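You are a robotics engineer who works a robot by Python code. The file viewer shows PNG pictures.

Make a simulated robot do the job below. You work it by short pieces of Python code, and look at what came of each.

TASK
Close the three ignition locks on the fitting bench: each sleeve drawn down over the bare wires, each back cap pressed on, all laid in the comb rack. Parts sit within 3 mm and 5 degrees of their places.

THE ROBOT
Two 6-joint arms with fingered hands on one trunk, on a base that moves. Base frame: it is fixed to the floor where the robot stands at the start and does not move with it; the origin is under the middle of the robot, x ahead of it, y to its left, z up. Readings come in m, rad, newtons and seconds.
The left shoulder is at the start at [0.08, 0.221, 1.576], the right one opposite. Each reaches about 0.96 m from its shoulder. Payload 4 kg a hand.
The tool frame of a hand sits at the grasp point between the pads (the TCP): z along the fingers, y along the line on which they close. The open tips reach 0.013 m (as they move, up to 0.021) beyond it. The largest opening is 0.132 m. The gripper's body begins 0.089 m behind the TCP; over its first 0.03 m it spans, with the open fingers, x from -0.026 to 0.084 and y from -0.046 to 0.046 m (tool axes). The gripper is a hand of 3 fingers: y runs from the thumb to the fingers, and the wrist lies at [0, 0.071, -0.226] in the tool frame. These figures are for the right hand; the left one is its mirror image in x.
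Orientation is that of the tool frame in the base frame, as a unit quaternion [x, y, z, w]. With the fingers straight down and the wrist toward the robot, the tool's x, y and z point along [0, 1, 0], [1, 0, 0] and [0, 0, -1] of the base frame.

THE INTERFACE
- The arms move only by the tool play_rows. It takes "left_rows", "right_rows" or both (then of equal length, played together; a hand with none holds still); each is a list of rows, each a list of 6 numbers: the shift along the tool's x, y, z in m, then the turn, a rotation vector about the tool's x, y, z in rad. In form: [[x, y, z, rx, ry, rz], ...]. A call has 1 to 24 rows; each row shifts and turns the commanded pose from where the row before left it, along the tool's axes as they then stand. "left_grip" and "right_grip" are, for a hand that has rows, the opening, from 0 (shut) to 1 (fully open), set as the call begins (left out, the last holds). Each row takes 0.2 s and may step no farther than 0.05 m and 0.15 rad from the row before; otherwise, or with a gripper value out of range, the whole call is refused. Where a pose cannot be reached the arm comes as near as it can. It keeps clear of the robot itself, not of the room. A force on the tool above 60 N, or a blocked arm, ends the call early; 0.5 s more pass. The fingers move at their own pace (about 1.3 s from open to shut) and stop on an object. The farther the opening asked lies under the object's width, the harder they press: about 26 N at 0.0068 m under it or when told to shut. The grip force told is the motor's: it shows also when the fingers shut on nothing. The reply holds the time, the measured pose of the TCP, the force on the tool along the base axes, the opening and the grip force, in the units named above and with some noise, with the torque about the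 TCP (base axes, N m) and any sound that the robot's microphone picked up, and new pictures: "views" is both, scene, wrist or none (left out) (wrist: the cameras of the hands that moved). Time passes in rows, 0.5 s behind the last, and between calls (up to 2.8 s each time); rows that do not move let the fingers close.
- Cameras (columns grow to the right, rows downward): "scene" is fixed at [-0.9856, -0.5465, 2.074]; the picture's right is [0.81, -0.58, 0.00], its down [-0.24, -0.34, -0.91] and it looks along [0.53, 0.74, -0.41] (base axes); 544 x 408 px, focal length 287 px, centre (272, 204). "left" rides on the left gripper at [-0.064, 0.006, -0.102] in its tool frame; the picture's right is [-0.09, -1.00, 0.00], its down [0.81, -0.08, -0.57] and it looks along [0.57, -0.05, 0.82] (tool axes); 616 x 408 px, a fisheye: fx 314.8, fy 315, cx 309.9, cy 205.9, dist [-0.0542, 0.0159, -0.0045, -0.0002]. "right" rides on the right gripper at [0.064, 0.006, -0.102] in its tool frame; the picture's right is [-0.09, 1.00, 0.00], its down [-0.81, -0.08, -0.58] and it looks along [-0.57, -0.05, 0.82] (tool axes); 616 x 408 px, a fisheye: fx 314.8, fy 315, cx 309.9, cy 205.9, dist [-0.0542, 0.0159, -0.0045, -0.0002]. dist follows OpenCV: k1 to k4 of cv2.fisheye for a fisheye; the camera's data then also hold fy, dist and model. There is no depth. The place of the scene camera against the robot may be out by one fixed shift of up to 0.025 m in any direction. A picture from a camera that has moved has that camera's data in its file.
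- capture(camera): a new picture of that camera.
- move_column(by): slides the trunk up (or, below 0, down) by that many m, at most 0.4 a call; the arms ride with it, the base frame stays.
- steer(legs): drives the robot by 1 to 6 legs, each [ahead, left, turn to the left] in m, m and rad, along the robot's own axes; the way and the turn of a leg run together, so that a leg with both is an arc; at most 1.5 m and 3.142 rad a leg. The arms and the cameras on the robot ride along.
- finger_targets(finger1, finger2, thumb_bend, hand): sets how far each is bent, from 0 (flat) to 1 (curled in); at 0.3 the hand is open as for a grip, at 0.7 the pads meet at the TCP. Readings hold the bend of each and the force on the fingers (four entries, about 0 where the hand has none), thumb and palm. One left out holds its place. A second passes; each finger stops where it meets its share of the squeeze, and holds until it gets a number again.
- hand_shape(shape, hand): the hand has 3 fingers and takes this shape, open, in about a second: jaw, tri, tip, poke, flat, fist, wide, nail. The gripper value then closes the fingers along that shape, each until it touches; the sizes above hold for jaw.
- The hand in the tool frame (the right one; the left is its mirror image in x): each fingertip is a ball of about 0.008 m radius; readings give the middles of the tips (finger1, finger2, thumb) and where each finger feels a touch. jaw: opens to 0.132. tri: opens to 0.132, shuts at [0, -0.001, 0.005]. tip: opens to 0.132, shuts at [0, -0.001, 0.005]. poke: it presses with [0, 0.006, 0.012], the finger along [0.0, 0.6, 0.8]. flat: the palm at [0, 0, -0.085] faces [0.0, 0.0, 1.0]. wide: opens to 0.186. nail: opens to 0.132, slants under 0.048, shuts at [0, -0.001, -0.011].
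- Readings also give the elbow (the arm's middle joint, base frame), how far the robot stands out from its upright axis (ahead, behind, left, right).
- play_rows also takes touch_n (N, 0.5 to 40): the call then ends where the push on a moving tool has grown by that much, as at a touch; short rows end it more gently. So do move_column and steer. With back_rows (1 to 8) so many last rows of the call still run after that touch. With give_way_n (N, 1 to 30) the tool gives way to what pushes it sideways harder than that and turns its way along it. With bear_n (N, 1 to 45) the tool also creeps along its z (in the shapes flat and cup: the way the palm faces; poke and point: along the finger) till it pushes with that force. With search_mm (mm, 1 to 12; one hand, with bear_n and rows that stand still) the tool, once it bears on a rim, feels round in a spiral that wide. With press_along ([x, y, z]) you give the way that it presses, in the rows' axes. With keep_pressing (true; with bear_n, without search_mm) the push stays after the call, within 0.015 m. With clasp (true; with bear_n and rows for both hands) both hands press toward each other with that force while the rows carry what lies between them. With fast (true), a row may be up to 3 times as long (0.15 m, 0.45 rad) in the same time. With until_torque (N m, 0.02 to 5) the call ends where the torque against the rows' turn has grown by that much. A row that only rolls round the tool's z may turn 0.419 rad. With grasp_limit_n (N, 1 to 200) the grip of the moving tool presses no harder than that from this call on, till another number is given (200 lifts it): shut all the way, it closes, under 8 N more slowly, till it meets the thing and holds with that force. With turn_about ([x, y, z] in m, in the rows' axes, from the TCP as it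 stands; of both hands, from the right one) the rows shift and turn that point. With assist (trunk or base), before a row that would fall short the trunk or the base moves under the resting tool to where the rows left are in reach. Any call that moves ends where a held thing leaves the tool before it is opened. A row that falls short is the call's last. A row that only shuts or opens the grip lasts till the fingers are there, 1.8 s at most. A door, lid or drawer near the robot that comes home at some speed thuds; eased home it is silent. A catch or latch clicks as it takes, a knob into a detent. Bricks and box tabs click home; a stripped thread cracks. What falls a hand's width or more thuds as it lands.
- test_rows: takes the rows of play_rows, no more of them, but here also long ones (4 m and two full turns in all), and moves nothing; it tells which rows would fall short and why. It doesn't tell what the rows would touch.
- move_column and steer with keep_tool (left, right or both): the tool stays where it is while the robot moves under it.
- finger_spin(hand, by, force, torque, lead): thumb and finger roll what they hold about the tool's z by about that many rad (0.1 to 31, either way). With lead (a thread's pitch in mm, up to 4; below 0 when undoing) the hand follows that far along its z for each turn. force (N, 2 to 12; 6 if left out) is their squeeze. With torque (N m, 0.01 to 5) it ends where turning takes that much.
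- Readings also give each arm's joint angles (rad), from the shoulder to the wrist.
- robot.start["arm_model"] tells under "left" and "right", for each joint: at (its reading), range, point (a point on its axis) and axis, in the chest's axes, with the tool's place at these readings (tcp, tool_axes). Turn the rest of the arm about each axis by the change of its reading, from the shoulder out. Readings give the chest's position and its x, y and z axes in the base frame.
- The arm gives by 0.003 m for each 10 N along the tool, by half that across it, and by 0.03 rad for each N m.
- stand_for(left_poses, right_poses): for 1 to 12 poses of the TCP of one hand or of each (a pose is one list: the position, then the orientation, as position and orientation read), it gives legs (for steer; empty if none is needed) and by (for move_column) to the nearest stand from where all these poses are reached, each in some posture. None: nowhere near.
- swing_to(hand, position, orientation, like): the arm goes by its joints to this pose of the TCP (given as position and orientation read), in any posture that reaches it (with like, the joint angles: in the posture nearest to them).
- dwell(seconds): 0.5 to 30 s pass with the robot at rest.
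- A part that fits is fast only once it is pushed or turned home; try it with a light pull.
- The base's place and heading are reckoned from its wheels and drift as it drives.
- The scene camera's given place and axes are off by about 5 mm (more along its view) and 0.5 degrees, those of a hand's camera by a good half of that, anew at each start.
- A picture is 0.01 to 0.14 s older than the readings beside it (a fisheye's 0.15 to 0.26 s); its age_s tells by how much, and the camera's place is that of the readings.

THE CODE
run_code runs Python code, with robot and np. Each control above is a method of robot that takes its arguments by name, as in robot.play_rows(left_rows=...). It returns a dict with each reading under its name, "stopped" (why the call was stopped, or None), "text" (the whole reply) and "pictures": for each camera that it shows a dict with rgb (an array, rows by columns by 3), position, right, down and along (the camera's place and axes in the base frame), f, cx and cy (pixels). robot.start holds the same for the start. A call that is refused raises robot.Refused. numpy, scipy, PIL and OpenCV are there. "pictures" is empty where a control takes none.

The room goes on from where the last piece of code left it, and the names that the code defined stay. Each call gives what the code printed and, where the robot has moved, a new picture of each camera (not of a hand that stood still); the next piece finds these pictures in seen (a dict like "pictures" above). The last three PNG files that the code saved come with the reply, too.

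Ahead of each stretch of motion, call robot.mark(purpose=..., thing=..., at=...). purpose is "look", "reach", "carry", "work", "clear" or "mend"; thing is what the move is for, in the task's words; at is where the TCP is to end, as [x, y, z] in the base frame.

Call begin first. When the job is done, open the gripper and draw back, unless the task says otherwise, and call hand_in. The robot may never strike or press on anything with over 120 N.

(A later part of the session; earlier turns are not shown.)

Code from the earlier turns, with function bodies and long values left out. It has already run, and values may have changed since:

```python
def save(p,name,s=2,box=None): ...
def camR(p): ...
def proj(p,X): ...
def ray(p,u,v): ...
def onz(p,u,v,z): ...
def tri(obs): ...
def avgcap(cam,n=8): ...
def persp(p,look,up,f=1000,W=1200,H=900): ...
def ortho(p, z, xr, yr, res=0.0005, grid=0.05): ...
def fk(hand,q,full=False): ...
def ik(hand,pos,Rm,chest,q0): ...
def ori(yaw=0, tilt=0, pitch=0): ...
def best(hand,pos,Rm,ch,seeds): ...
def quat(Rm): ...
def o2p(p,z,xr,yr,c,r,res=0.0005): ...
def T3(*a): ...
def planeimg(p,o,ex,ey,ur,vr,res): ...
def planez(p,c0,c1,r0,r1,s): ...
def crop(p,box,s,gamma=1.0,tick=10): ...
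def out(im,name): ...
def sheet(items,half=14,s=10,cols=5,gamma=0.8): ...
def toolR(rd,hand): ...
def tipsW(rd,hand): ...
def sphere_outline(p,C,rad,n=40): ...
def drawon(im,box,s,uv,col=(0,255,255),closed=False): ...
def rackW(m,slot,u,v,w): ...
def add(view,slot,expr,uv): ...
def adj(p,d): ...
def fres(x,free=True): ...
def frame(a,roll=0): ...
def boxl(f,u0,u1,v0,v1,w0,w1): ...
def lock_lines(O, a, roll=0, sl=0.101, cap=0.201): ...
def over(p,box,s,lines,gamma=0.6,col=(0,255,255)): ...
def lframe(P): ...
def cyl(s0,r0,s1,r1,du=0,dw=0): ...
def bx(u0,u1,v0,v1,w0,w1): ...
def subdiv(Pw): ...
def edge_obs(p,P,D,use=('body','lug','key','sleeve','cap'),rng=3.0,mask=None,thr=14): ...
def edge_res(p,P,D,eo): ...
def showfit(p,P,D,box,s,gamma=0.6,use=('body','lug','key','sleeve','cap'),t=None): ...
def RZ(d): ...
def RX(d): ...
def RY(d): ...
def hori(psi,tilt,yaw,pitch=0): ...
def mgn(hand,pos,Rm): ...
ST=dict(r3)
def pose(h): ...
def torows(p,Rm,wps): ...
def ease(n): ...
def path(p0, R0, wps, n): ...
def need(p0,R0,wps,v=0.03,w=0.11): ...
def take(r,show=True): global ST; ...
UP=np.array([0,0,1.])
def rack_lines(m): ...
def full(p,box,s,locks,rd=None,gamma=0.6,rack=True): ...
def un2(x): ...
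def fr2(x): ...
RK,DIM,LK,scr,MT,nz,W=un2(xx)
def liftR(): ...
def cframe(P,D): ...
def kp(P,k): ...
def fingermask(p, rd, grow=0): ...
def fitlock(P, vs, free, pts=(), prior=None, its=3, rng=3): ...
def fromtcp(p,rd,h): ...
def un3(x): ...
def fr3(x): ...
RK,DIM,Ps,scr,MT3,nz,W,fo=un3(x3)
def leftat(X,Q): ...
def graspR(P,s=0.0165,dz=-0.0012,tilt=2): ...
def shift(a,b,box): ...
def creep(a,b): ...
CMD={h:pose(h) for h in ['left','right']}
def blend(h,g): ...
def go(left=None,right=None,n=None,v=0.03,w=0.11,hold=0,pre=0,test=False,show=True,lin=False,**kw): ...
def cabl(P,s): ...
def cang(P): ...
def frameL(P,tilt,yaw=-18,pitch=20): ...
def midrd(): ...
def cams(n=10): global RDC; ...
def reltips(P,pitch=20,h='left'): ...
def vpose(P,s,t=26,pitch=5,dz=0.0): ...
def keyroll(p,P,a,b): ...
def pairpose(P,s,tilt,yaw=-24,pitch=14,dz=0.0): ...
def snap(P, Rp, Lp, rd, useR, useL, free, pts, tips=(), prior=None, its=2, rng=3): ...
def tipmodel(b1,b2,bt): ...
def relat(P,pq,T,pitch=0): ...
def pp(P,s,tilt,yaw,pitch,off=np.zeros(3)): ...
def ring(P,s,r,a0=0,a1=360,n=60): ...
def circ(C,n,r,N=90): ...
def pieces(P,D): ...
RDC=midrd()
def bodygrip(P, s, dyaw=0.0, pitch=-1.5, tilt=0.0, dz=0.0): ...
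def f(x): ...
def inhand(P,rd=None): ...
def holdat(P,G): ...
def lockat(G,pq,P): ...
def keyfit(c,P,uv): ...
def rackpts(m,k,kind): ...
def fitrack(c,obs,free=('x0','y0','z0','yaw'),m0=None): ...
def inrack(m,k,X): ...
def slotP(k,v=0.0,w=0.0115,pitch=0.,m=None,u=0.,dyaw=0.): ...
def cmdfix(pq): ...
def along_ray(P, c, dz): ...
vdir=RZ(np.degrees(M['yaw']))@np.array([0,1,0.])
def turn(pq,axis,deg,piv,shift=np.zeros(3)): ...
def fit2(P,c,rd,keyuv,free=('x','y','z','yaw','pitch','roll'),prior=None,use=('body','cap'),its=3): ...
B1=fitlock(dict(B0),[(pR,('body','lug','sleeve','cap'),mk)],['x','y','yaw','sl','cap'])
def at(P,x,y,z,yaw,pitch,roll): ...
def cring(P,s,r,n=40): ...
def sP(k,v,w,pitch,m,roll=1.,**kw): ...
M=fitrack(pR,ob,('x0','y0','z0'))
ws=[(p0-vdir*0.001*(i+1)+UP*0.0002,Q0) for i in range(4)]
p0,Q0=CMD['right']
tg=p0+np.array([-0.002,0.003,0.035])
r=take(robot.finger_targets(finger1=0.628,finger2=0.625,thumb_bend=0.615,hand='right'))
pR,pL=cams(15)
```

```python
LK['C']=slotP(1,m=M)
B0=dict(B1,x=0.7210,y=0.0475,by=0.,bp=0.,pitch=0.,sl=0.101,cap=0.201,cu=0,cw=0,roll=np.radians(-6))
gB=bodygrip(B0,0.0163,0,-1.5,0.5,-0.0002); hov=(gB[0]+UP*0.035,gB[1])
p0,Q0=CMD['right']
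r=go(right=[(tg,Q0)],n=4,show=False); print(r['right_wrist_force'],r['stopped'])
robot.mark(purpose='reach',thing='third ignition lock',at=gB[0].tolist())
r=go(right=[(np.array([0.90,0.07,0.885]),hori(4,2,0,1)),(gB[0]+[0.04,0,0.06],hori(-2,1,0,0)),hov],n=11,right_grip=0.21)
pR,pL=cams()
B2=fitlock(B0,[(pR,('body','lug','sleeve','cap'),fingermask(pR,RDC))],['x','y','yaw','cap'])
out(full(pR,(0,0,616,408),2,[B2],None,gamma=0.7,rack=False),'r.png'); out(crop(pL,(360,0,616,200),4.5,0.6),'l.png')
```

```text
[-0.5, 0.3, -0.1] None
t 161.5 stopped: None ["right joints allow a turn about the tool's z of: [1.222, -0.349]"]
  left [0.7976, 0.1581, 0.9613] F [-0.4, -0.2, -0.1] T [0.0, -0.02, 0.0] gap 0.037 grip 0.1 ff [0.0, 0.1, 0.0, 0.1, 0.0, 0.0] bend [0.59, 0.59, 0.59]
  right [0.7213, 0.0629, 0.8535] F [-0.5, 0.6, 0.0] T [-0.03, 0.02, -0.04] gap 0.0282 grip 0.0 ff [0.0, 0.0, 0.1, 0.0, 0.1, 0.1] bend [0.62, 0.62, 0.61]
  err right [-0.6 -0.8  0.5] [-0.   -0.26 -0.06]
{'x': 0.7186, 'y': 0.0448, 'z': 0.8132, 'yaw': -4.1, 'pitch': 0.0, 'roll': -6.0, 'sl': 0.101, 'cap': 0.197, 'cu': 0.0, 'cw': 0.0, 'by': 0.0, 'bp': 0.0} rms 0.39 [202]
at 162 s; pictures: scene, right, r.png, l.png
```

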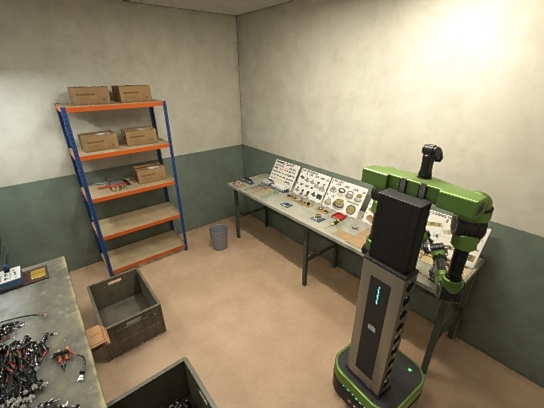

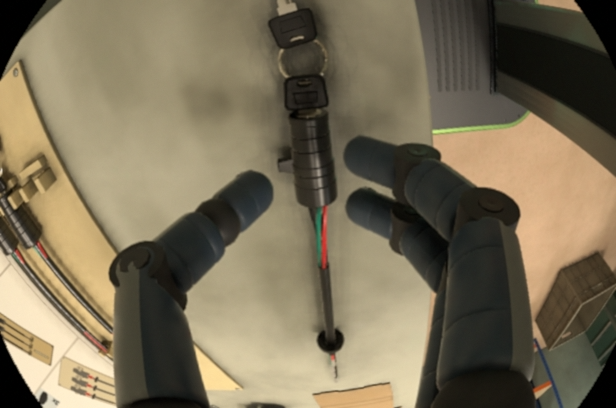

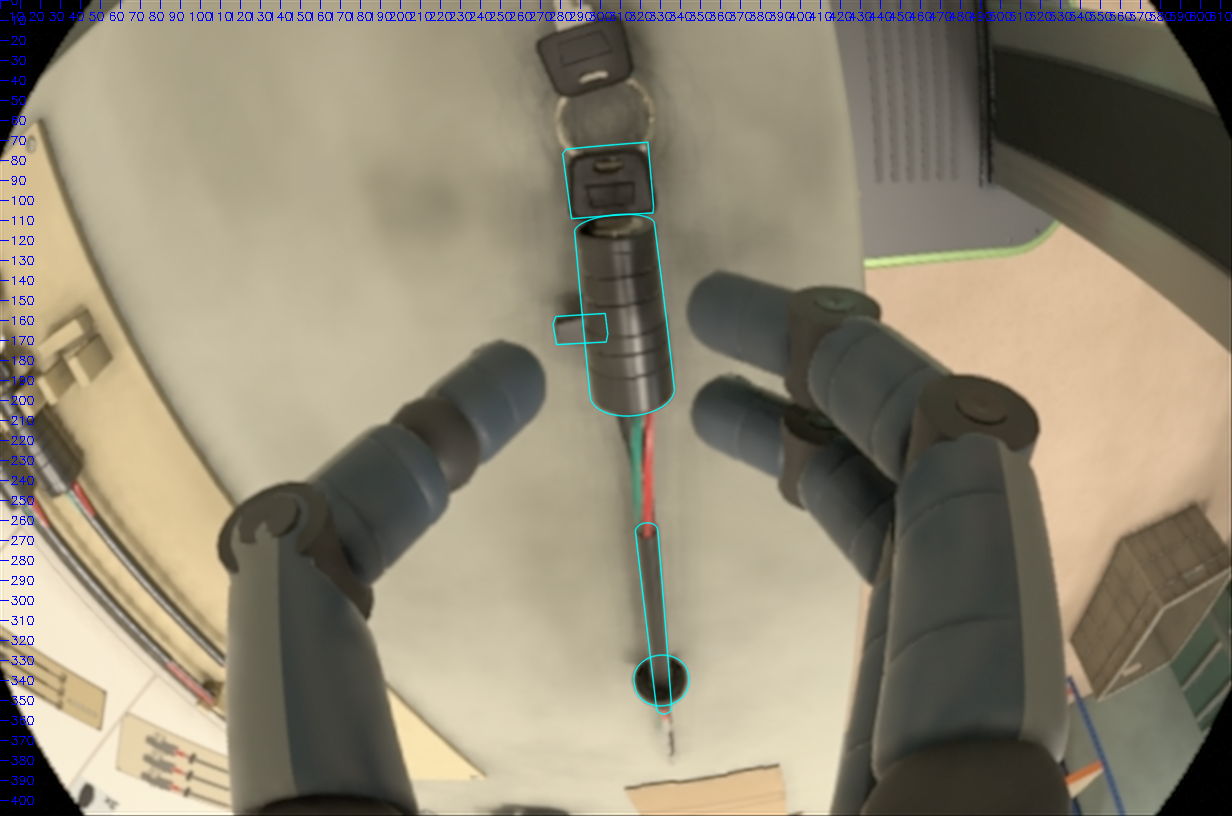

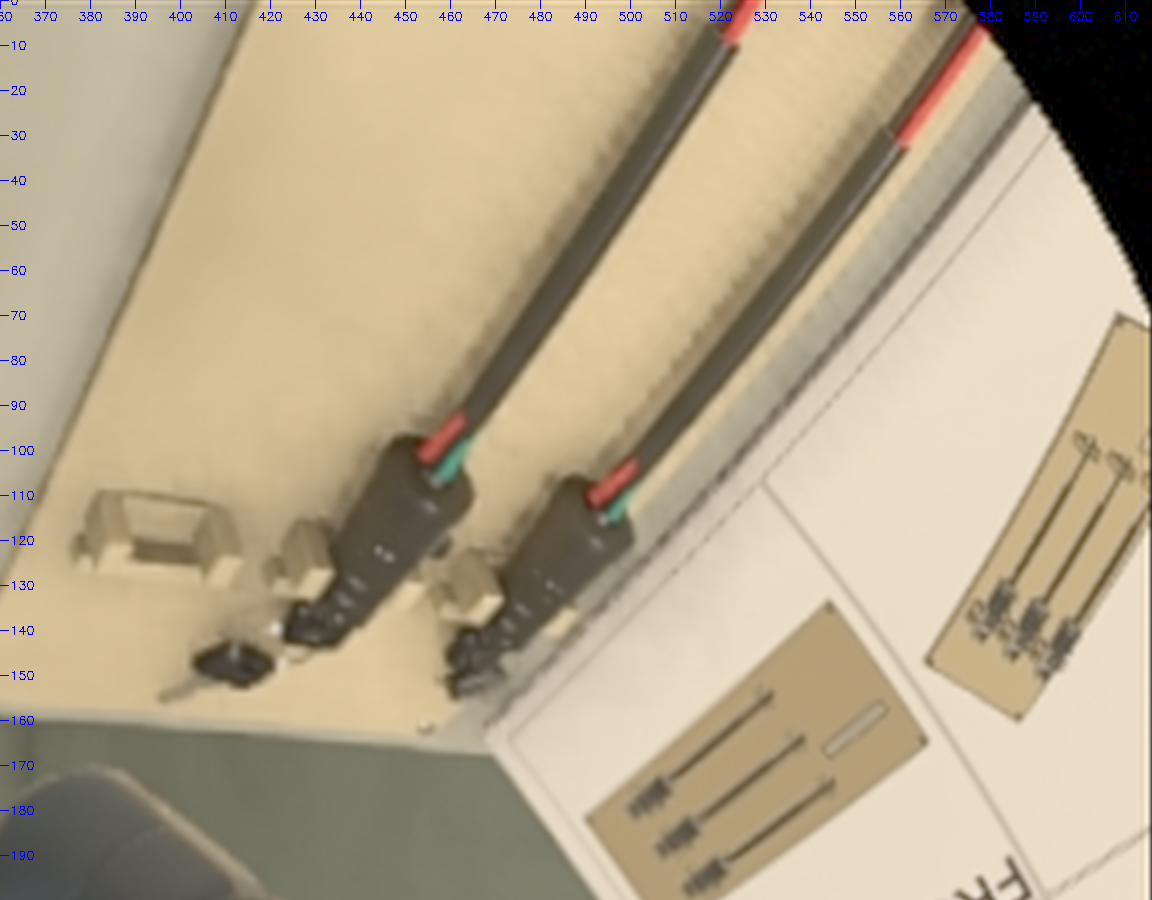

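```python
B2=dict(B2,x=0.7190,y=0.0452,cap=0.2)
gB=cmdfix(bodygrip(B2,0.0166,0,-1.5,0.5,0.0002))
r=go(right=[gB],n=5,grasp_limit_n=14)
pR,pL=cams()
B3=fitlock(B2,[(pR,('body','lug','sleeve','cap'),fingermask(pR,RDC))],['x','y','yaw'])
O,Rm=lframe(dict(B3,roll=0)); print((tipsW(RDC,'right')-O)@Rm*1000)
out(full(pR,(200,60,420,300),4,[B3],RDC,gamma=0.5,rack=False),'r.png')
```

```text
t 163.0 stopped: None ["right joints allow a turn about the tool's z of: [1.222, -0.349]"]
  left [0.7976, 0.1581, 0.9613] F [0.0, 1.0, 0.5] T [0.0, -0.04, 0.02] gap 0.037 grip 0.1 ff [0.0, 0.0, 0.0, 0.1, 0.0, 0.0] bend [0.59, 0.59, 0.59]
  right [0.7211, 0.062, 0.8176] F [0.2, -0.4, 0.5] T [-0.05, -0.01, -0.01] gap 0.0282 grip 0.0 ff [0.0, 0.0, 0.0, 0.0, 0.4, 0.1] bend [0.62, 0.62, 0.61]
  err right [ 1.  -0.1 -0.6] [ 0.09 -0.15 -0.36]
{'x': 0.7152, 'y': 0.0422, 'z': 0.8132, 'yaw': -6.0, 'pitch': 0.0, 'roll': -6.0, 'sl': 0.101, 'cap': 0.2, 'cu': 0.0, 'cw': 0.0, 'by': 0.0, 'bp': 0.0} rms 0.26 [57]
[[-18.2436   7.882    0.0327]
 [-18.6485  31.8794   0.2588]
 [ 25.7958  21.1821  -0.035 ]]
at 163 s; pictures: scene, right, r.png
```

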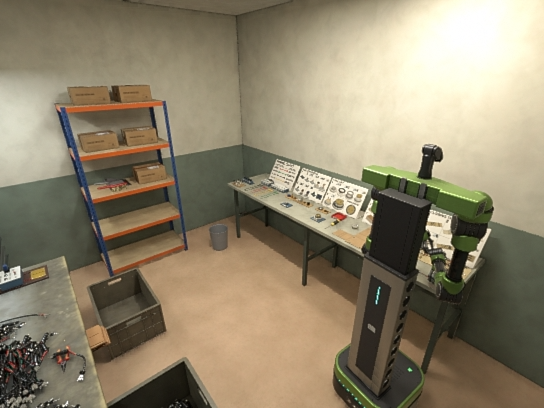

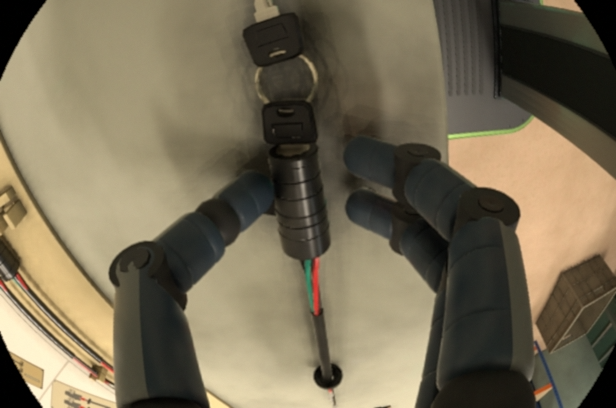

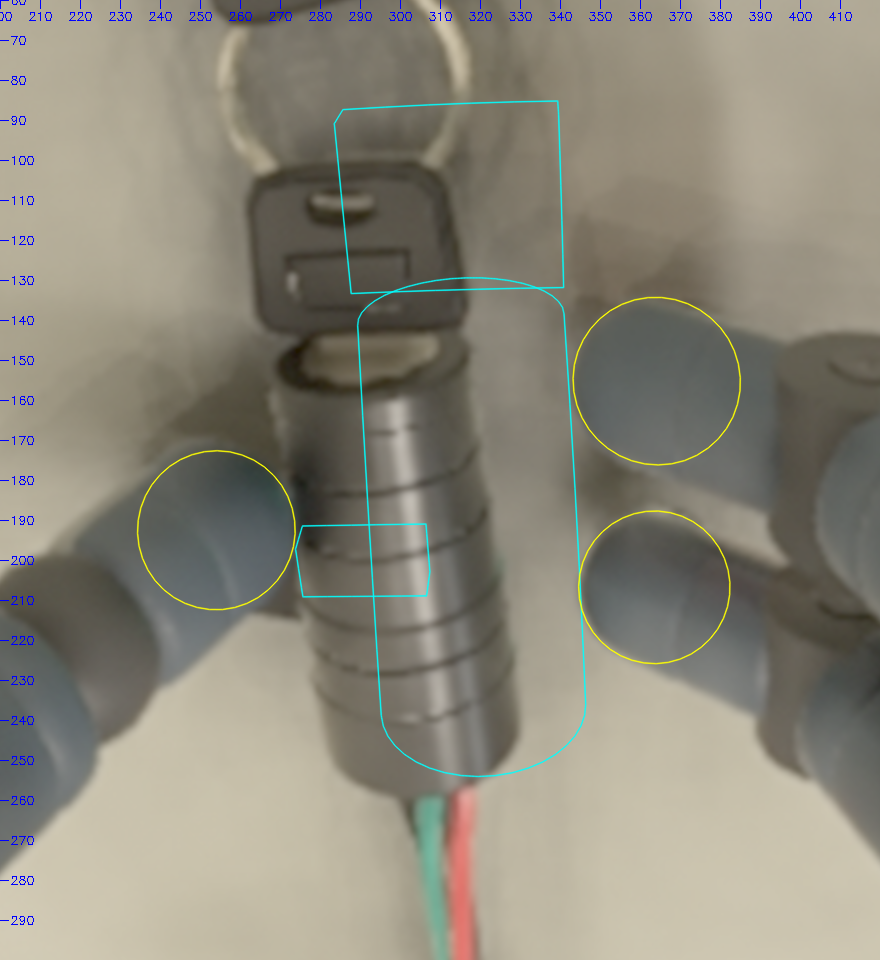

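```python
B4=fit2(dict(B2,x=0.7245,y=0.0435,roll=np.radians(-22),yaw=np.radians(-3.5)),pR,RDC,[(271.5,124),(302.3,122.5),(275,138.5),(300,137)],free=('x','y','yaw','roll'),prior=dict(roll=0.3),use=('body',))
O,Rm=lframe(dict(B4,roll=0)); print((tipsW(RDC,'right')-O)@Rm*1000, ST.get('right_touch'))
out(full(pR,(200,60,420,300),4,[B4],RDC,gamma=0.5,rack=False),'r.png')
```

```text
{'x': 0.7245, 'y': 0.0458, 'yaw': -3.9, 'roll': -11.0} rms 0.58
[[-26.9123   4.3275   0.0327]
 [-26.433   28.3235   0.2588]
 [ 17.587   15.9963  -0.035 ]] [None, None, [-0.0026, -0.0172, 0.0065]]
at 163 s; pictures: r.png
```

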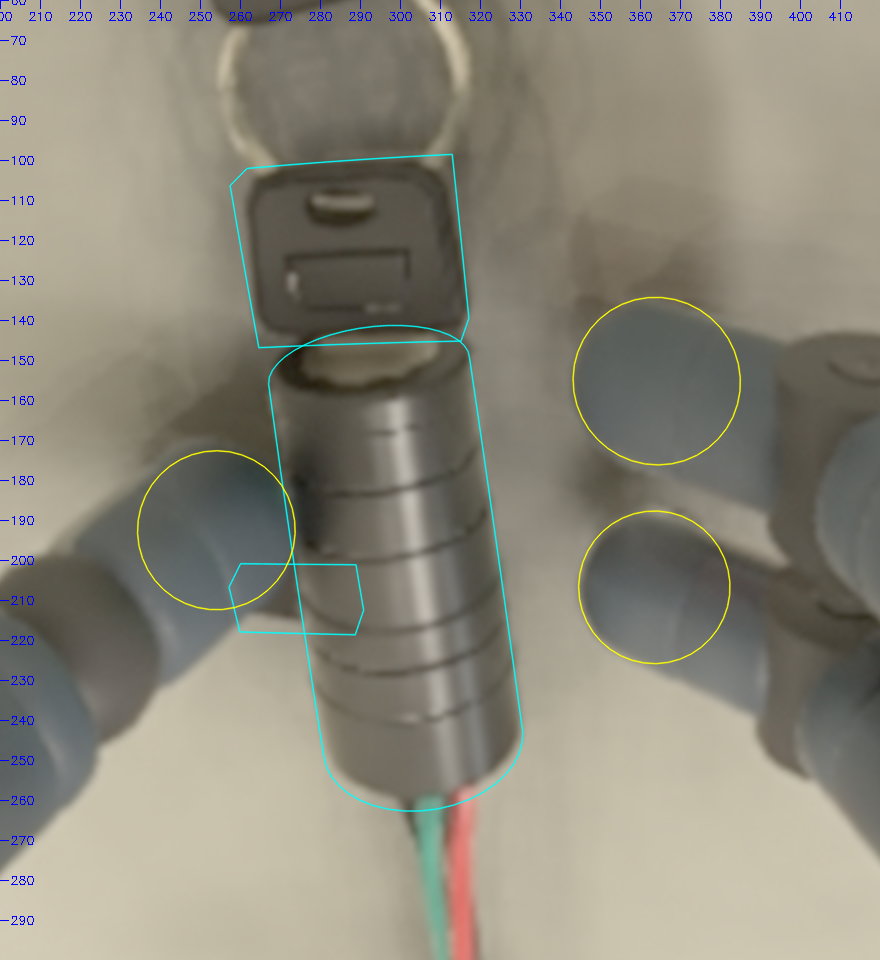

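```python
p0,Q0=CMD['right']
r=go(right=[(p0-Rm[:,1]*0.0014+Rm[:,0]*0.0018,Q0)],n=2)
r=take(robot.finger_targets(finger1=0.75,finger2=0.75,thumb_bend=0.75,hand='right'))
print(r.get('right_touch'),r['right_fingertips'])
pR,pL=cams()
out(crop(pR,(220,80,400,290),4.6,0.42),'r.png')
```

```text
t 163.6 stopped: None ["right joints allow a turn about the tool's z of: [1.222, -0.349]"]
  left [0.7976, 0.1581, 0.9613] F [-0.3, 0.5, -0.1] T [0.05, 0.03, 0.01] gap 0.037 grip 0.0 ff [0.0, 0.0, 0.0, 0.0, 0.1, 0.0] bend [0.59, 0.59, 0.59]
  right [0.7205, 0.0603, 0.8177] F [-0.8, 0.1, 0.0] T [0.01, 0.0, 0.01] gap 0.0282 grip 0.0 ff [0.0, 0.0, 0.1, 0.0, 0.1, 0.1] bend [0.62, 0.62, 0.61]
  err right [-1.5 -0.2 -0.3] [-0.01 -0.2  -0.29]
t 164.4 stopped: None []
  left [0.7976, 0.1581, 0.9614] F [0.1, 0.3, 0.0] T [0.02, 0.0, 0.01] gap 0.037 grip 0.1 ff [0.0, 0.1, 0.0, 0.1, 0.0, 0.1] bend [0.59, 0.59, 0.59]
  right [0.7208, 0.0603, 0.8179] F [0.0, -0.5, 0.7] T [0.0, 0.02, -0.05] gap 0.0187 grip 10.2 ff [4.8, 5.1, 0.0, 0.1, 10.3, 0.1] bend [0.67, 0.66, 0.67]
[[0.012, 0.0088, 0.0052], [-0.0124, 0.0097, 0.0047], [-0.0002, -0.0102, 0.0068]] [[0.0124, 0.0153, 0.0032], [-0.0123, 0.0163, 0.0038], [-0.0003, -0.0174, 0.0055]]
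at 164 s; pictures: scene, right, r.png
```

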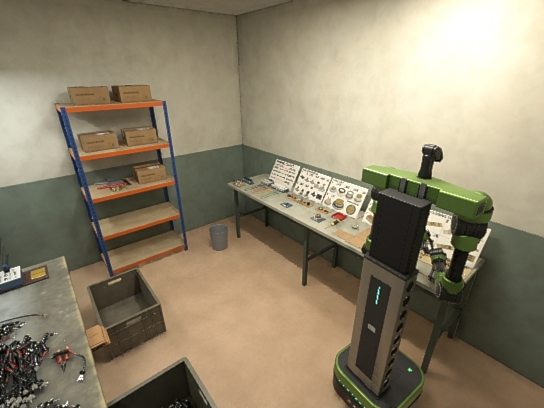

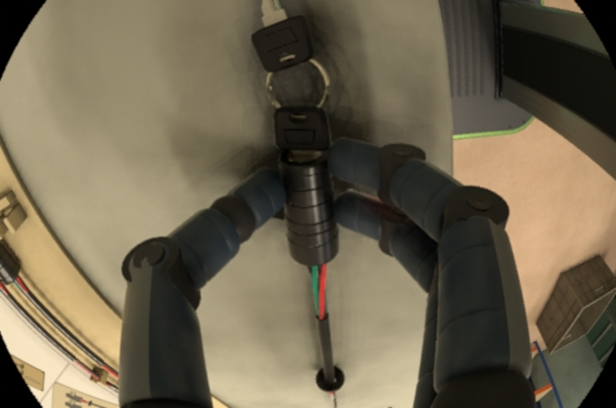

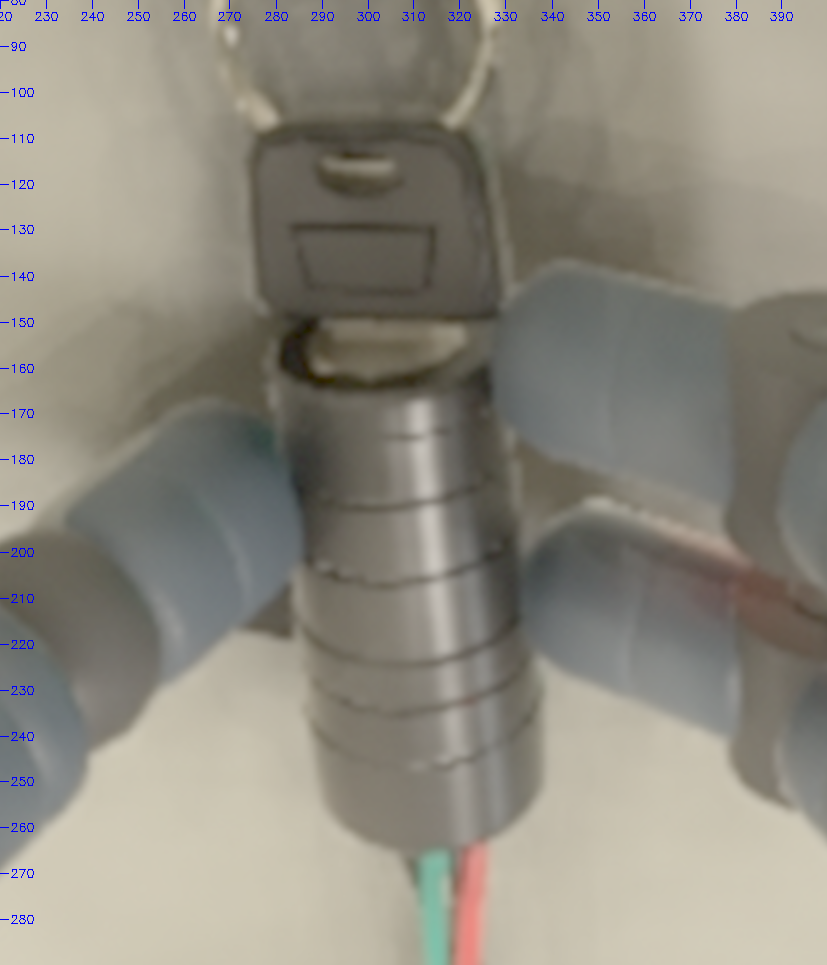

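```python
TT=[np.array(r['right_touch'])-np.array(r['right_fingertips'])]
for i in range(2):
    r=take(robot.dwell(0.5),False); TT.append(np.array(r['right_touch'])-np.array(r['right_fingertips'])); print(r['right_wrist_force'],r['right_position'],r['right_finger forces'])
print(np.array(TT)*1000, np.mean(TT,0)*1000)
B5=fit2(dict(B4,x=0.7205,roll=np.radians(-15)),pR,RDC,[(283.5,129.5),(314.5,129.7),(287.7,143),(313.3,143.7)],free=('x','y','yaw','roll'),prior=dict(roll=0.3),use=('body',))
O,Rm=lframe(dict(B5,roll=0)); print((tipsW(RDC,'right')-O)@Rm*1000)
```

```text
Traceback (most recent call last):
  File "code144", line 4, in <module>
    r=take(robot.dwell(0.5),False); TT.append(np.array(r['right_touch'])-np.array(r['right_fingertips'])); print(r['right_wrist_force'],r['right_position'],r['right_finger forces'])
           ~~~~~~~~~~~^^^^^
TypeError: Robot.__getattr__.<locals>.call() takes 0 positional arguments but 1 was given
at 164 s; pictures: none, as the robot has not moved
```

```python
for i in range(2):
    r=take(robot.dwell(seconds=0.5),False); TT.append(np.array(r['right_touch'])-np.array(r['right_fingertips'])); print(r['right_wrist_force'],r['right_position'],r['right_finger forces'])
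print(np.array(TT)*1000, np.mean(TT,0)*1000)
B5=fit2(dict(B4,x=0.7205,roll=np.radians(-15)),pR,RDC,[(283.5,129.5),(314.5,129.7),(287.7,143),(313.3,143.7)],free=('x','y','yaw','roll'),prior=dict(roll=0.3),use=('body',))
O,Rm=lframe(dict(B5,roll=0)); print((tipsW(RDC,'right')-O)@Rm*1000)
```

```text
[0.9, 0.2, -0.3] [0.7208, 0.0604, 0.818] [4.9, 5.2, 0.1, 0.0, 10.4, 0.0]
[0.5, -0.1, 0.9] [0.7208, 0.0603, 0.8179] [4.9, 5.2, 0.0, 0.0, 10.2, 0.1]
[[[-0.4 -6.5  2. ]
  [-0.1 -6.6  0.9]
  [ 0.1  7.2  1.3]]

 [[ 0.3 -6.4  2. ]
  [ 0.  -6.3  0.2]
  [ 0.2  5.9  0.7]]

 [[-0.2 -5.7  1.7]
  [ 0.  -5.9  0.2]
  [ 0.5  6.5  0.5]]] [[-0.1    -6.2     1.9   ]
 [-0.0333 -6.2667  0.4333]
 [ 0.2667  6.5333  0.8333]]
Traceback (most recent call last):
  File "code21", line 21, in edge_obs
    pcs=pieces(P,D); uv={k:proj(p,v) for k,v in pcs.items()}
  File "code83", line 5, in pieces
    a=_pieces(P,D)
  File "code35", line 8, in pieces
    a={'body':cyl(0,D['rf'],D['L'],D['rb']),'lug':bx(0.005,D['lu'],D['l0'],D['l1'],-D['lh'],D['lh']),
              ~~~^^^^^^^^^^^^^^^^^^^^^^^^^^
  File "code21", line 9, in cyl
    return np.vstack([np.c_[du+r*np.cos(TT),np.full(len(TT),s),dw+r*np.sin(TT)] for s,r in [(s0,r0),(s1,r1)]])
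                      ~~~~~^^^^^^^^^^^^^^^^^^^^^^^^^^^^^^^^^^^^^^^^^^^^^^^^^^^^
ValueError: all the input arrays must have same number of dimensions, but the array at index 0 has 3 dimension(s) and the array at index 1 has 2 dimension(s)
at 165 s; pictures: scene
```

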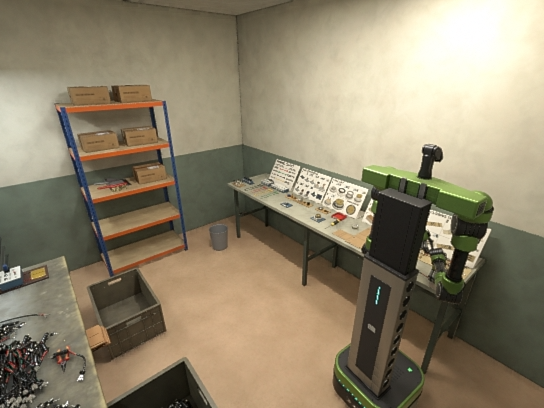

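```python
TT=np.linspace(0,2*np.pi,48,endpoint=False)
B5=fit2(dict(B4,x=0.7205,roll=np.radians(-15)),pR,RDC,[(283.5,129.5),(314.5,129.7),(287.7,143),(313.3,143.7)],free=('x','y','yaw','roll'),prior=dict(roll=0.3),use=('body',))
O,Rm=lframe(dict(B5,roll=0)); print((tipsW(RDC,'right')-O)@Rm*1000)
G=inhand(B5); ro=np.degrees(B5['roll'])
W=dict(at(B5,0.822,0.0,0.842,6,2,ro+5),bp=np.radians(-9))
wps=[at(B5,B5['x'],B5['y'],0.833,-4,7,ro),at(B5,0.735,0.04,0.852,-2,12,ro+1),at(B5,0.79,0.012,0.854,2,11,ro+3),at(B5,0.818,0.001,0.85,5,6,ro+4),W]
print([round(mgn('right',*holdat(P,G)),3) for P in wps])
```

```text
{'x': 0.721, 'y': 0.0473, 'yaw': -4.7, 'roll': -15.5} rms 0.35
[[-16.1992   0.644    1.8637]
 [-17.3565  25.3422   1.5314]
 [ 16.3551  13.5614  -1.1746]]
[np.float64(0.562), np.float64(0.439), np.float64(0.208), np.float64(0.12), np.float64(0.129)]
at 165 s; pictures: none, as the robot has not moved
```

```python
tg=[cmdfix(holdat(P,G)) for P in wps]
robot.mark(purpose='carry',thing='third ignition lock to the free spot on the bench',at=tg[-1][0].tolist())
r=go(right=tg,n=16)
print(r.get('right_touch'),r['right_fingertips'])
pR,pL=cams()
Pn=lockat(G,(RDC['right_position'],toolR(RDC,'right')),dict(W,bp=np.radians(-12)))
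out(full(pR,(220,60,420,400),3,[Pn],None,gamma=0.5,rack=False),'r.png'); out(full(pL,(250,0,350,190),5,[Pn],None,gamma=0.5,rack=False),'l.png')
```

```text
t 169.0 stopped: None ["right joints allow a turn about the tool's z of: [1.745, 0.0]"]
  left [0.7976, 0.1581, 0.9613] F [-0.3, 0.3, -1.0] T [-0.01, 0.03, 0.01] gap 0.037 grip 0.0 ff [0.0, 0.0, 0.1, 0.0, 0.1, 0.1] bend [0.59, 0.59, 0.59]
  right [0.8196, 0.0137, 0.8465] F [-0.5, 0.2, 0.3] T [-0.02, -0.01, 0.0] gap 0.0185 grip 10.6 ff [5.4, 4.7, 0.1, 0.0, 9.9, 0.0] bend [0.67, 0.66, 0.67]
  err right [-0.2  0.9 -0.7] [-0.08  0.06 -0.28]
[[0.0117, 0.0082, 0.003], [-0.0117, 0.0103, 0.004], [0.0009, -0.0107, 0.0047]] [[0.0116, 0.0141, 0.0032], [-0.0123, 0.0163, 0.0038], [0.0001, -0.0169, 0.0062]]
at 169 s; pictures: scene, right, r.png, l.png
```

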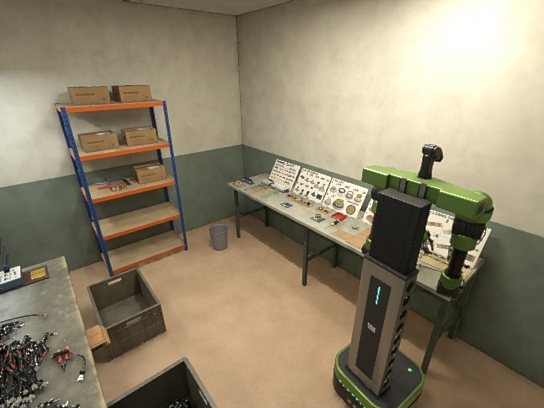

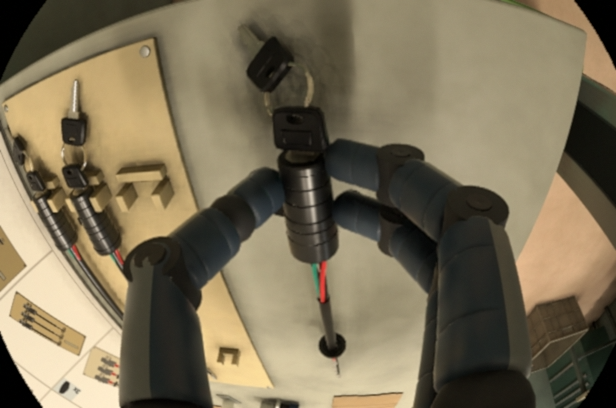

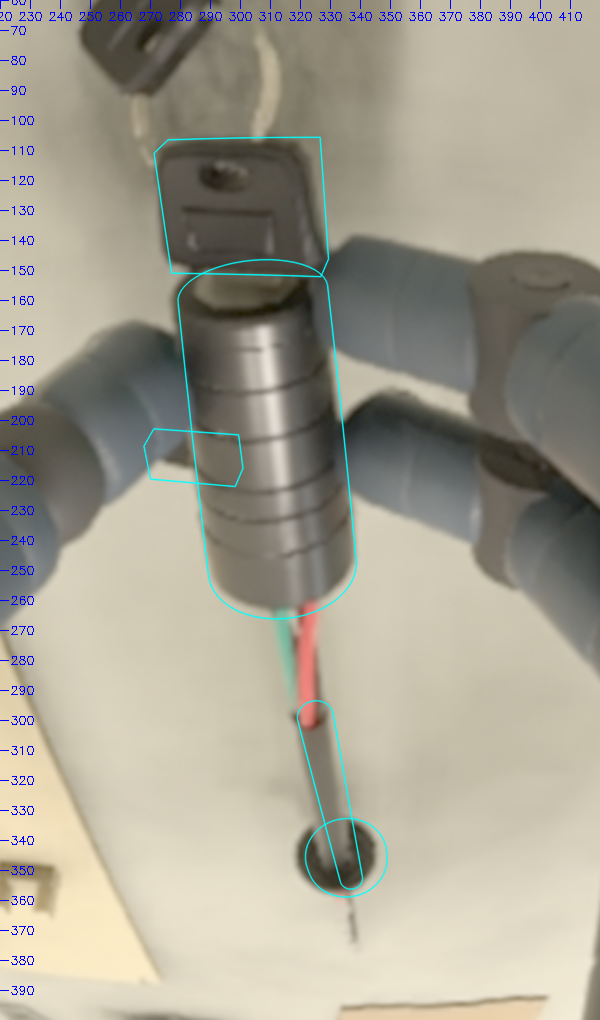

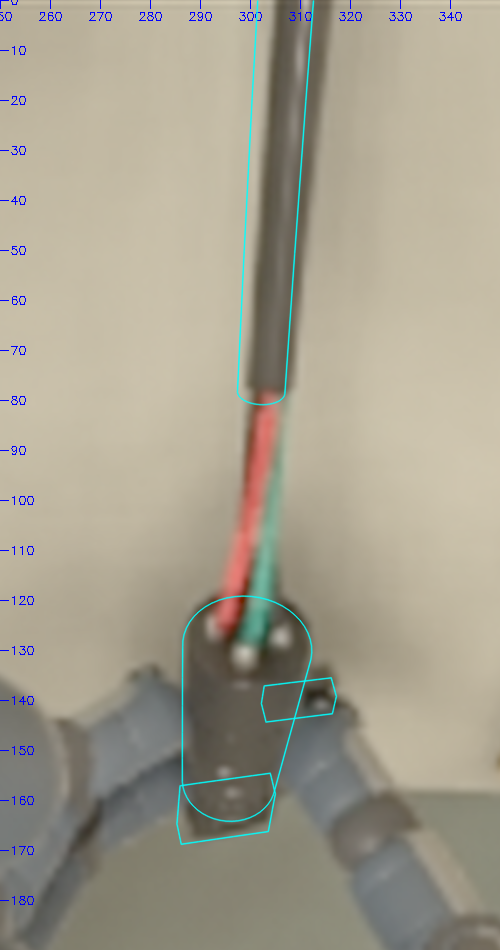

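```python
B6,q,cR,cL=snap(dict(Pn,bp=np.radians(-9),pitch=np.radians(-1)),pR,pL,RDC,('body','sleeve','cap'),('body','sleeve'),['x','y','z','yaw','pitch','by','bp','sl','cap'],[('R','sf',323.5,298),('L','sf',304,76),('R','cap',332,345.5),('R','front',303,157.5)],prior=dict(y=0.002,z=0.002,pitch=0.04,yaw=0.02,by=0.03,sl=0.002),its=3,rng=3)
print(cang(B6),kp(B6,'cap'))
vp=vpose(B6,0.148,26,5,0.0012); vp=(vp[0]+CMD['left'][0]-np.array(q['left_position'])*0.5-np.array(RDC['left_position'])*0.5,vp[1])
print(mgn('left',*vp),vp[0],(vp[0]+tipmodel(.62,.62,.62)@vp[1].T))
robot.mark(purpose='reach',thing='sleeve of the third ignition lock',at=vp[0].tolist())
r=go(left=[(vp[0]+UP*0.035,vp[1]),vp],n=9,left_grip=0.22,grasp_limit_n=12)
pR,pL=cams()
B7,q,cR,cL=snap(B6,pR,pL,RDC,('body','sleeve'),('body','sleeve'),['x','y','z','yaw','pitch','by','bp'],[('R','front',303,157.5)],prior=dict(x=0.001,y=0.001,z=0.001,pitch=0.02,yaw=0.01,by=0.02,bp=0.02),its=3,rng=3)
Oc,Rc=cframe(dict(B7,roll=0),DIM) if False else (cframe(B7,DIM)[0],RZ(cang(B7)[0])@RX(cang(B7)[1])); print((tipsW(q,'left')-Oc)@Rc*1000)
out(full(cR,(240,200,420,400),4.5,[B7],q,gamma=0.5,rack=False),'r.png'); out(full(cL,(170,0,450,330),3,[B7],q,gamma=0.5,rack=False),'l.png')
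```

```text
{'x': 0.823, 'y': 0.0002, 'z': 0.8426, 'yaw': 6.5, 'pitch': -1.8, 'roll': -10.6, 'sl': 0.1023, 'cap': 0.2013, 'cu': 0.0, 'cw': 0.0, 'by': -1.0, 'bp': -7.7} rms 0.27 dl [-0.0001  0.0001  0.     -0.0002 -0.     -0.0003]
(np.float64(7.035260928255216), np.float64(-9.582912113477045)) [0.7986 0.2006 0.8149]
0.1816118816109431 [0.8057 0.1486 0.8265] [[0.7851 0.1521 0.8132]
 [0.7866 0.1329 0.8272]
 [0.828  0.1493 0.8251]]
t 171.3 stopped: None ["left joints allow a turn about the tool's z of: [0.0, -2.269]"]
  left [0.8052, 0.1476, 0.8275] F [-0.2, -0.5, -1.2] T [-0.02, 0.02, 0.0] gap 0.0278 grip 0.0 ff [0.0, 0.1, 0.0, 0.1, 0.0, 0.0] bend [0.61, 0.61, 0.62]
  right [0.8195, 0.0137, 0.8465] F [-0.7, -0.2, -0.7] T [-0.02, 0.03, 0.0] gap 0.0185 grip 9.5 ff [5.3, 4.7, 0.1, 0.0, 10.0, 0.1] bend [0.67, 0.66, 0.67]
  err left [-0.5 -1.   1. ] [ 0.03 -0.11  0.06]
{'x': 0.823, 'y': 0.0003, 'z': 0.8425, 'yaw': 6.6, 'pitch': -1.8, 'roll': -10.6, 'sl': 0.1023, 'cap': 0.2013, 'cu': 0.0, 'cw': 0.0, 'by': -0.7, 'bp': -7.0} rms 0.28 dl [-0.0008 -0.0012  0.0014 -0.0011 -0.0001 -0.0004]
[[-23.1636 156.2132  -9.1632]
 [-22.8691 135.5016   2.0281]
 [ 23.3966 146.535    2.3127]]
at 171 s; pictures: scene, left, r.png, l.png
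```

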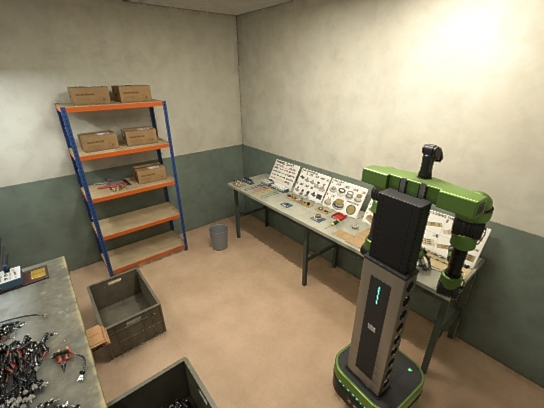

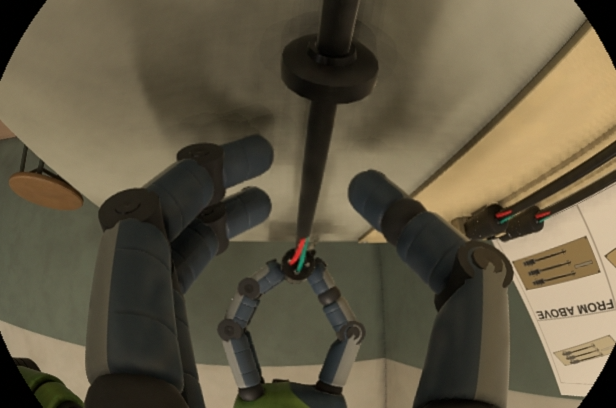

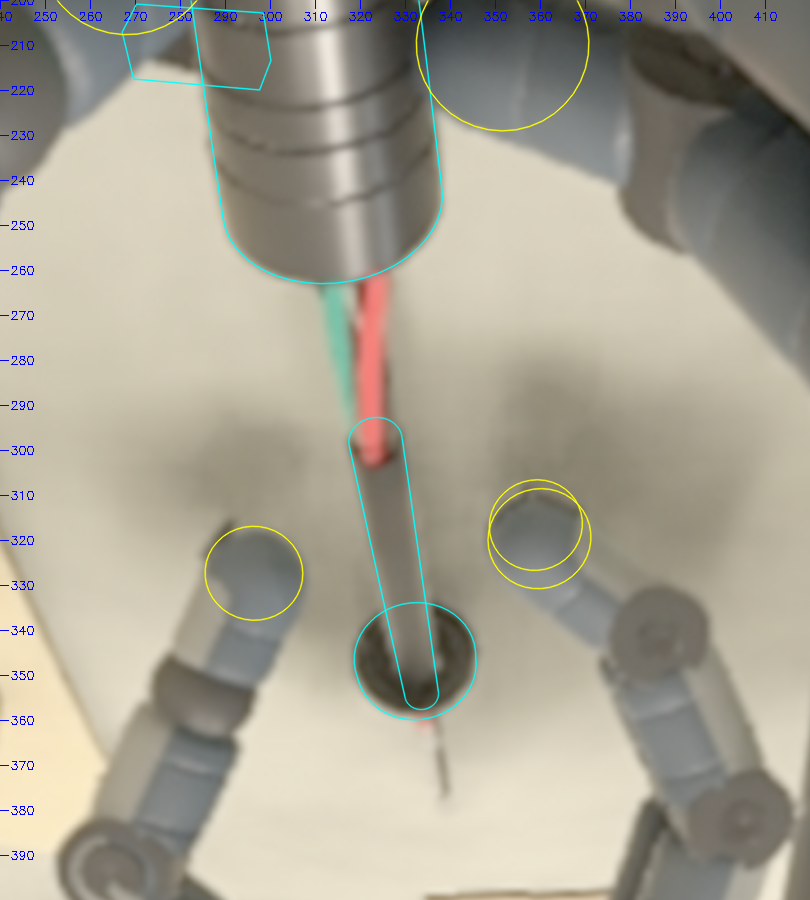

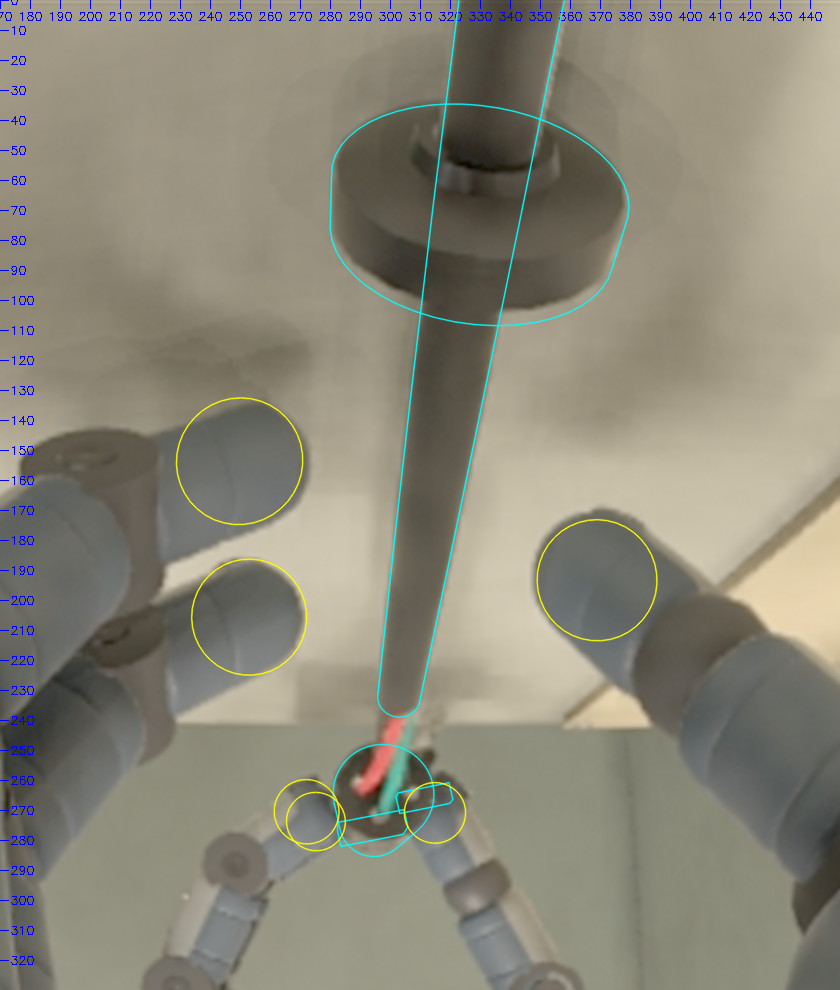

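```python
r=take(robot.finger_targets(finger1=0.695,finger2=0.695,thumb_bend=0.74,hand='left'))
print(r.get('left_touch'),r['left_fingertips'])
pR,pL=cams()
out(crop(pR,(240,200,420,400),4.5,0.5),'r.png'); out(crop(pL,(170,0,450,330),3,0.5),'l.png')
```

```text
t 172.7 stopped: None []
  left [0.8051, 0.1476, 0.8275] F [-0.2, 0.0, -0.2] T [-0.07, -0.04, -0.03] gap 0.0052 grip 8.8 ff [3.5, 5.5, 0.0, 0.0, 8.6, 0.0] bend [0.67, 0.65, 0.72]
  right [0.8196, 0.0137, 0.8464] F [0.5, 0.3, -1.3] T [-0.04, 0.0, 0.01] gap 0.0186 grip 10.0 ff [5.2, 4.5, 0.1, 0.1, 10.1, 0.1] bend [0.67, 0.66, 0.67]
[[-0.0099, 0.0105, 0.0008], [0.0111, 0.0098, 0.0066], [0.0007, 0.0027, 0.0024]] [[-0.012, 0.0115, 0.006], [0.0119, 0.0151, 0.0071], [-0.0005, -0.0047, 0.0021]]
at 173 s; pictures: scene, left, r.png, l.png
```

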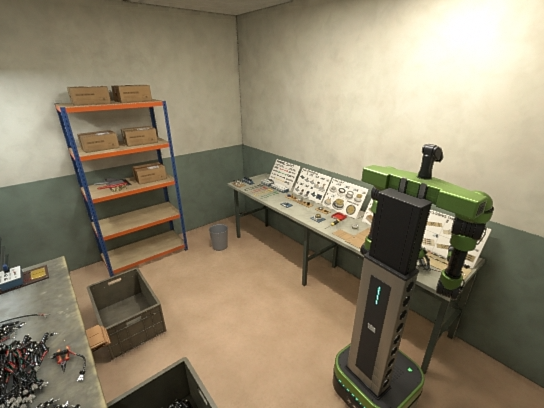

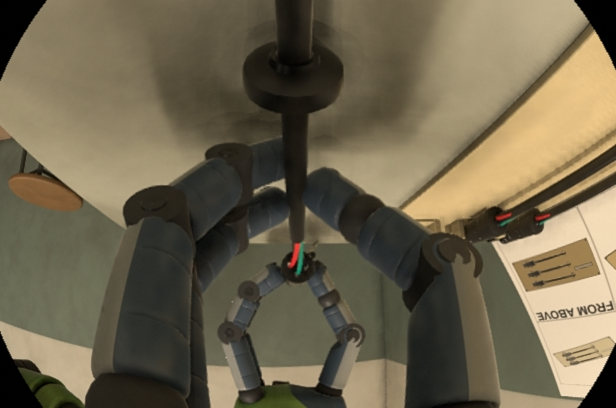

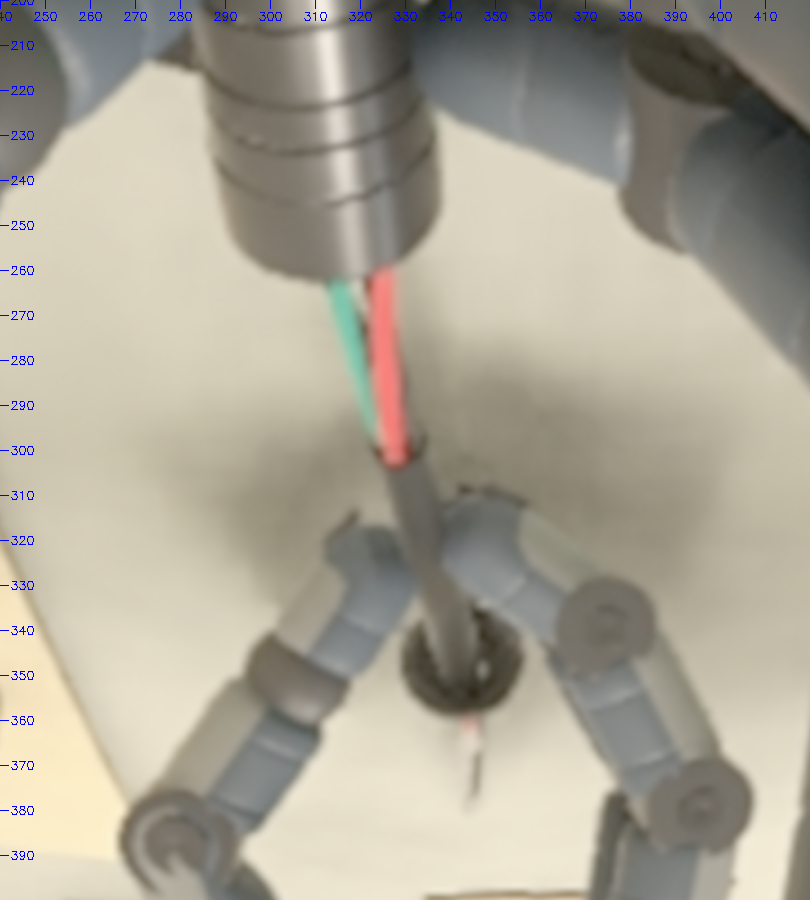

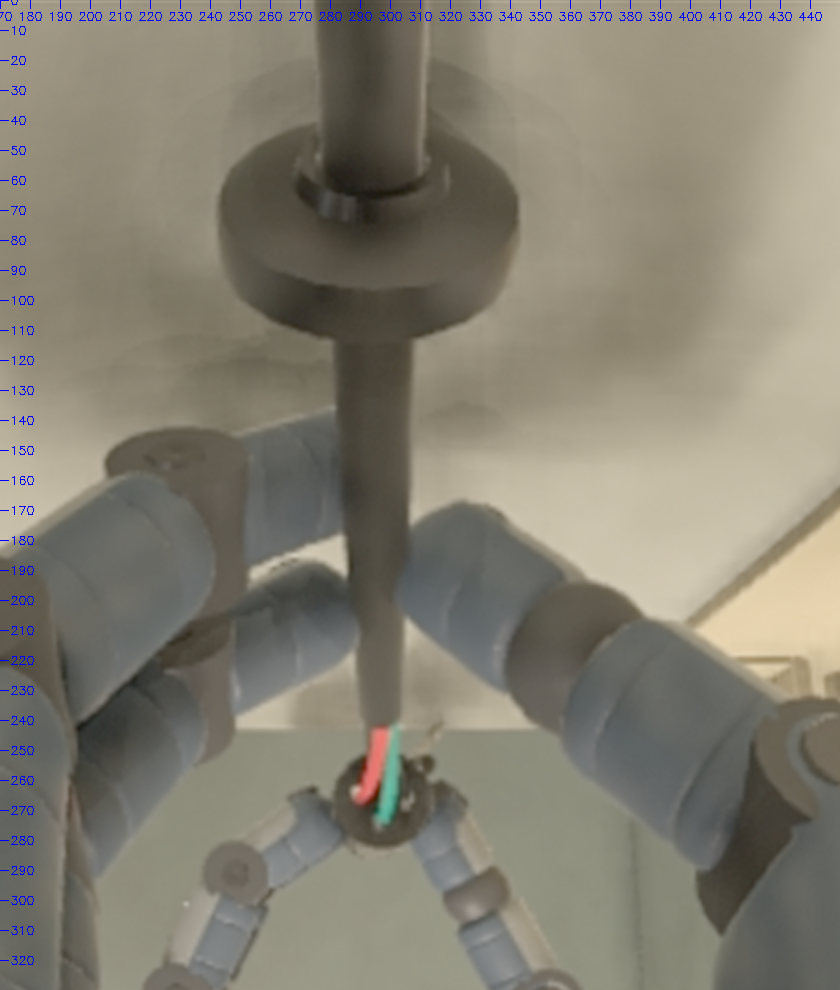

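```python
T=np.array(RDC['left_position']); Rl=toolR(RDC,'left')
gp=T+Rl@np.array([0.0005,0.0055,0.0030]); piv=kp(B7,'back')
gp2=gp+UP*0.003+Rc[:,0]*0.002; d=(piv-gp2); d/=np.linalg.norm(d)
p0,Q0=CMD['left']
ws=[(p0+(gp2-gp)*min(1,(i+1)/2)+d*x,Q0) for i,x in enumerate([0.001,0.004,0.009,0.014,0.019,0.024,0.029,0.034,0.039,0.044,0.048,0.051,0.054,0.056,0.058,0.060,0.062])]
robot.mark(purpose='work',thing='sleeve of the third ignition lock',at=(p0+d*0.05).tolist())
r=go(left=ws,lin=True,n=len(ws),touch_n=6.5)
print(r.get('left_touch'),'travel',(np.array(r['left_position'])-p0)@d)
pR,pL=cams()
out(crop(pR,(240,100,420,400),3.3,0.5),'r.png'); out(crop(pL,(170,0,450,330),3,0.5),'l.png')
```

```text
t 176.2 stopped: stopped in row 15 (left hand): the force on the tool changed by as much as was asked; the commanded pose now lies on the row's line, as far along as the tool got ["left joints allow a turn about the tool's z of: [0.175, -2.443]", "stopped in row 15 (left hand): the force on the tool changed by as much as was asked; the commanded pose now lies on the row's line, as far along as the tool got"]
  left [0.8132, 0.0973, 0.8373] F [-0.6, 1.3, 0.5] T [-0.07, -0.02, -0.01] gap 0.0031 grip 10.3 ff [4.3, 6.2, 0.0, 0.0, 10.1, 0.1] bend [0.68, 0.64, 0.74]
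  right [0.8205, 0.0113, 0.8458] F [1.2, -1.9, -0.4] T [-0.02, 0.0, 0.01] gap 0.0186 grip 10.1 ff [5.1, 5.0, 0.1, 0.1, 10.3, 0.0] bend [0.67, 0.66, 0.67]
  err left [-3.7  9.4 -0.7] [ 0.03 -0.09  0.04]
[[-0.0093, 0.0109, -0.0023], [0.0115, 0.0104, 0.007], [0.0013, 0.0036, 0.0015]] travel 0.05262761435393121
at 176 s; pictures: scene, left, r.png, l.png
```

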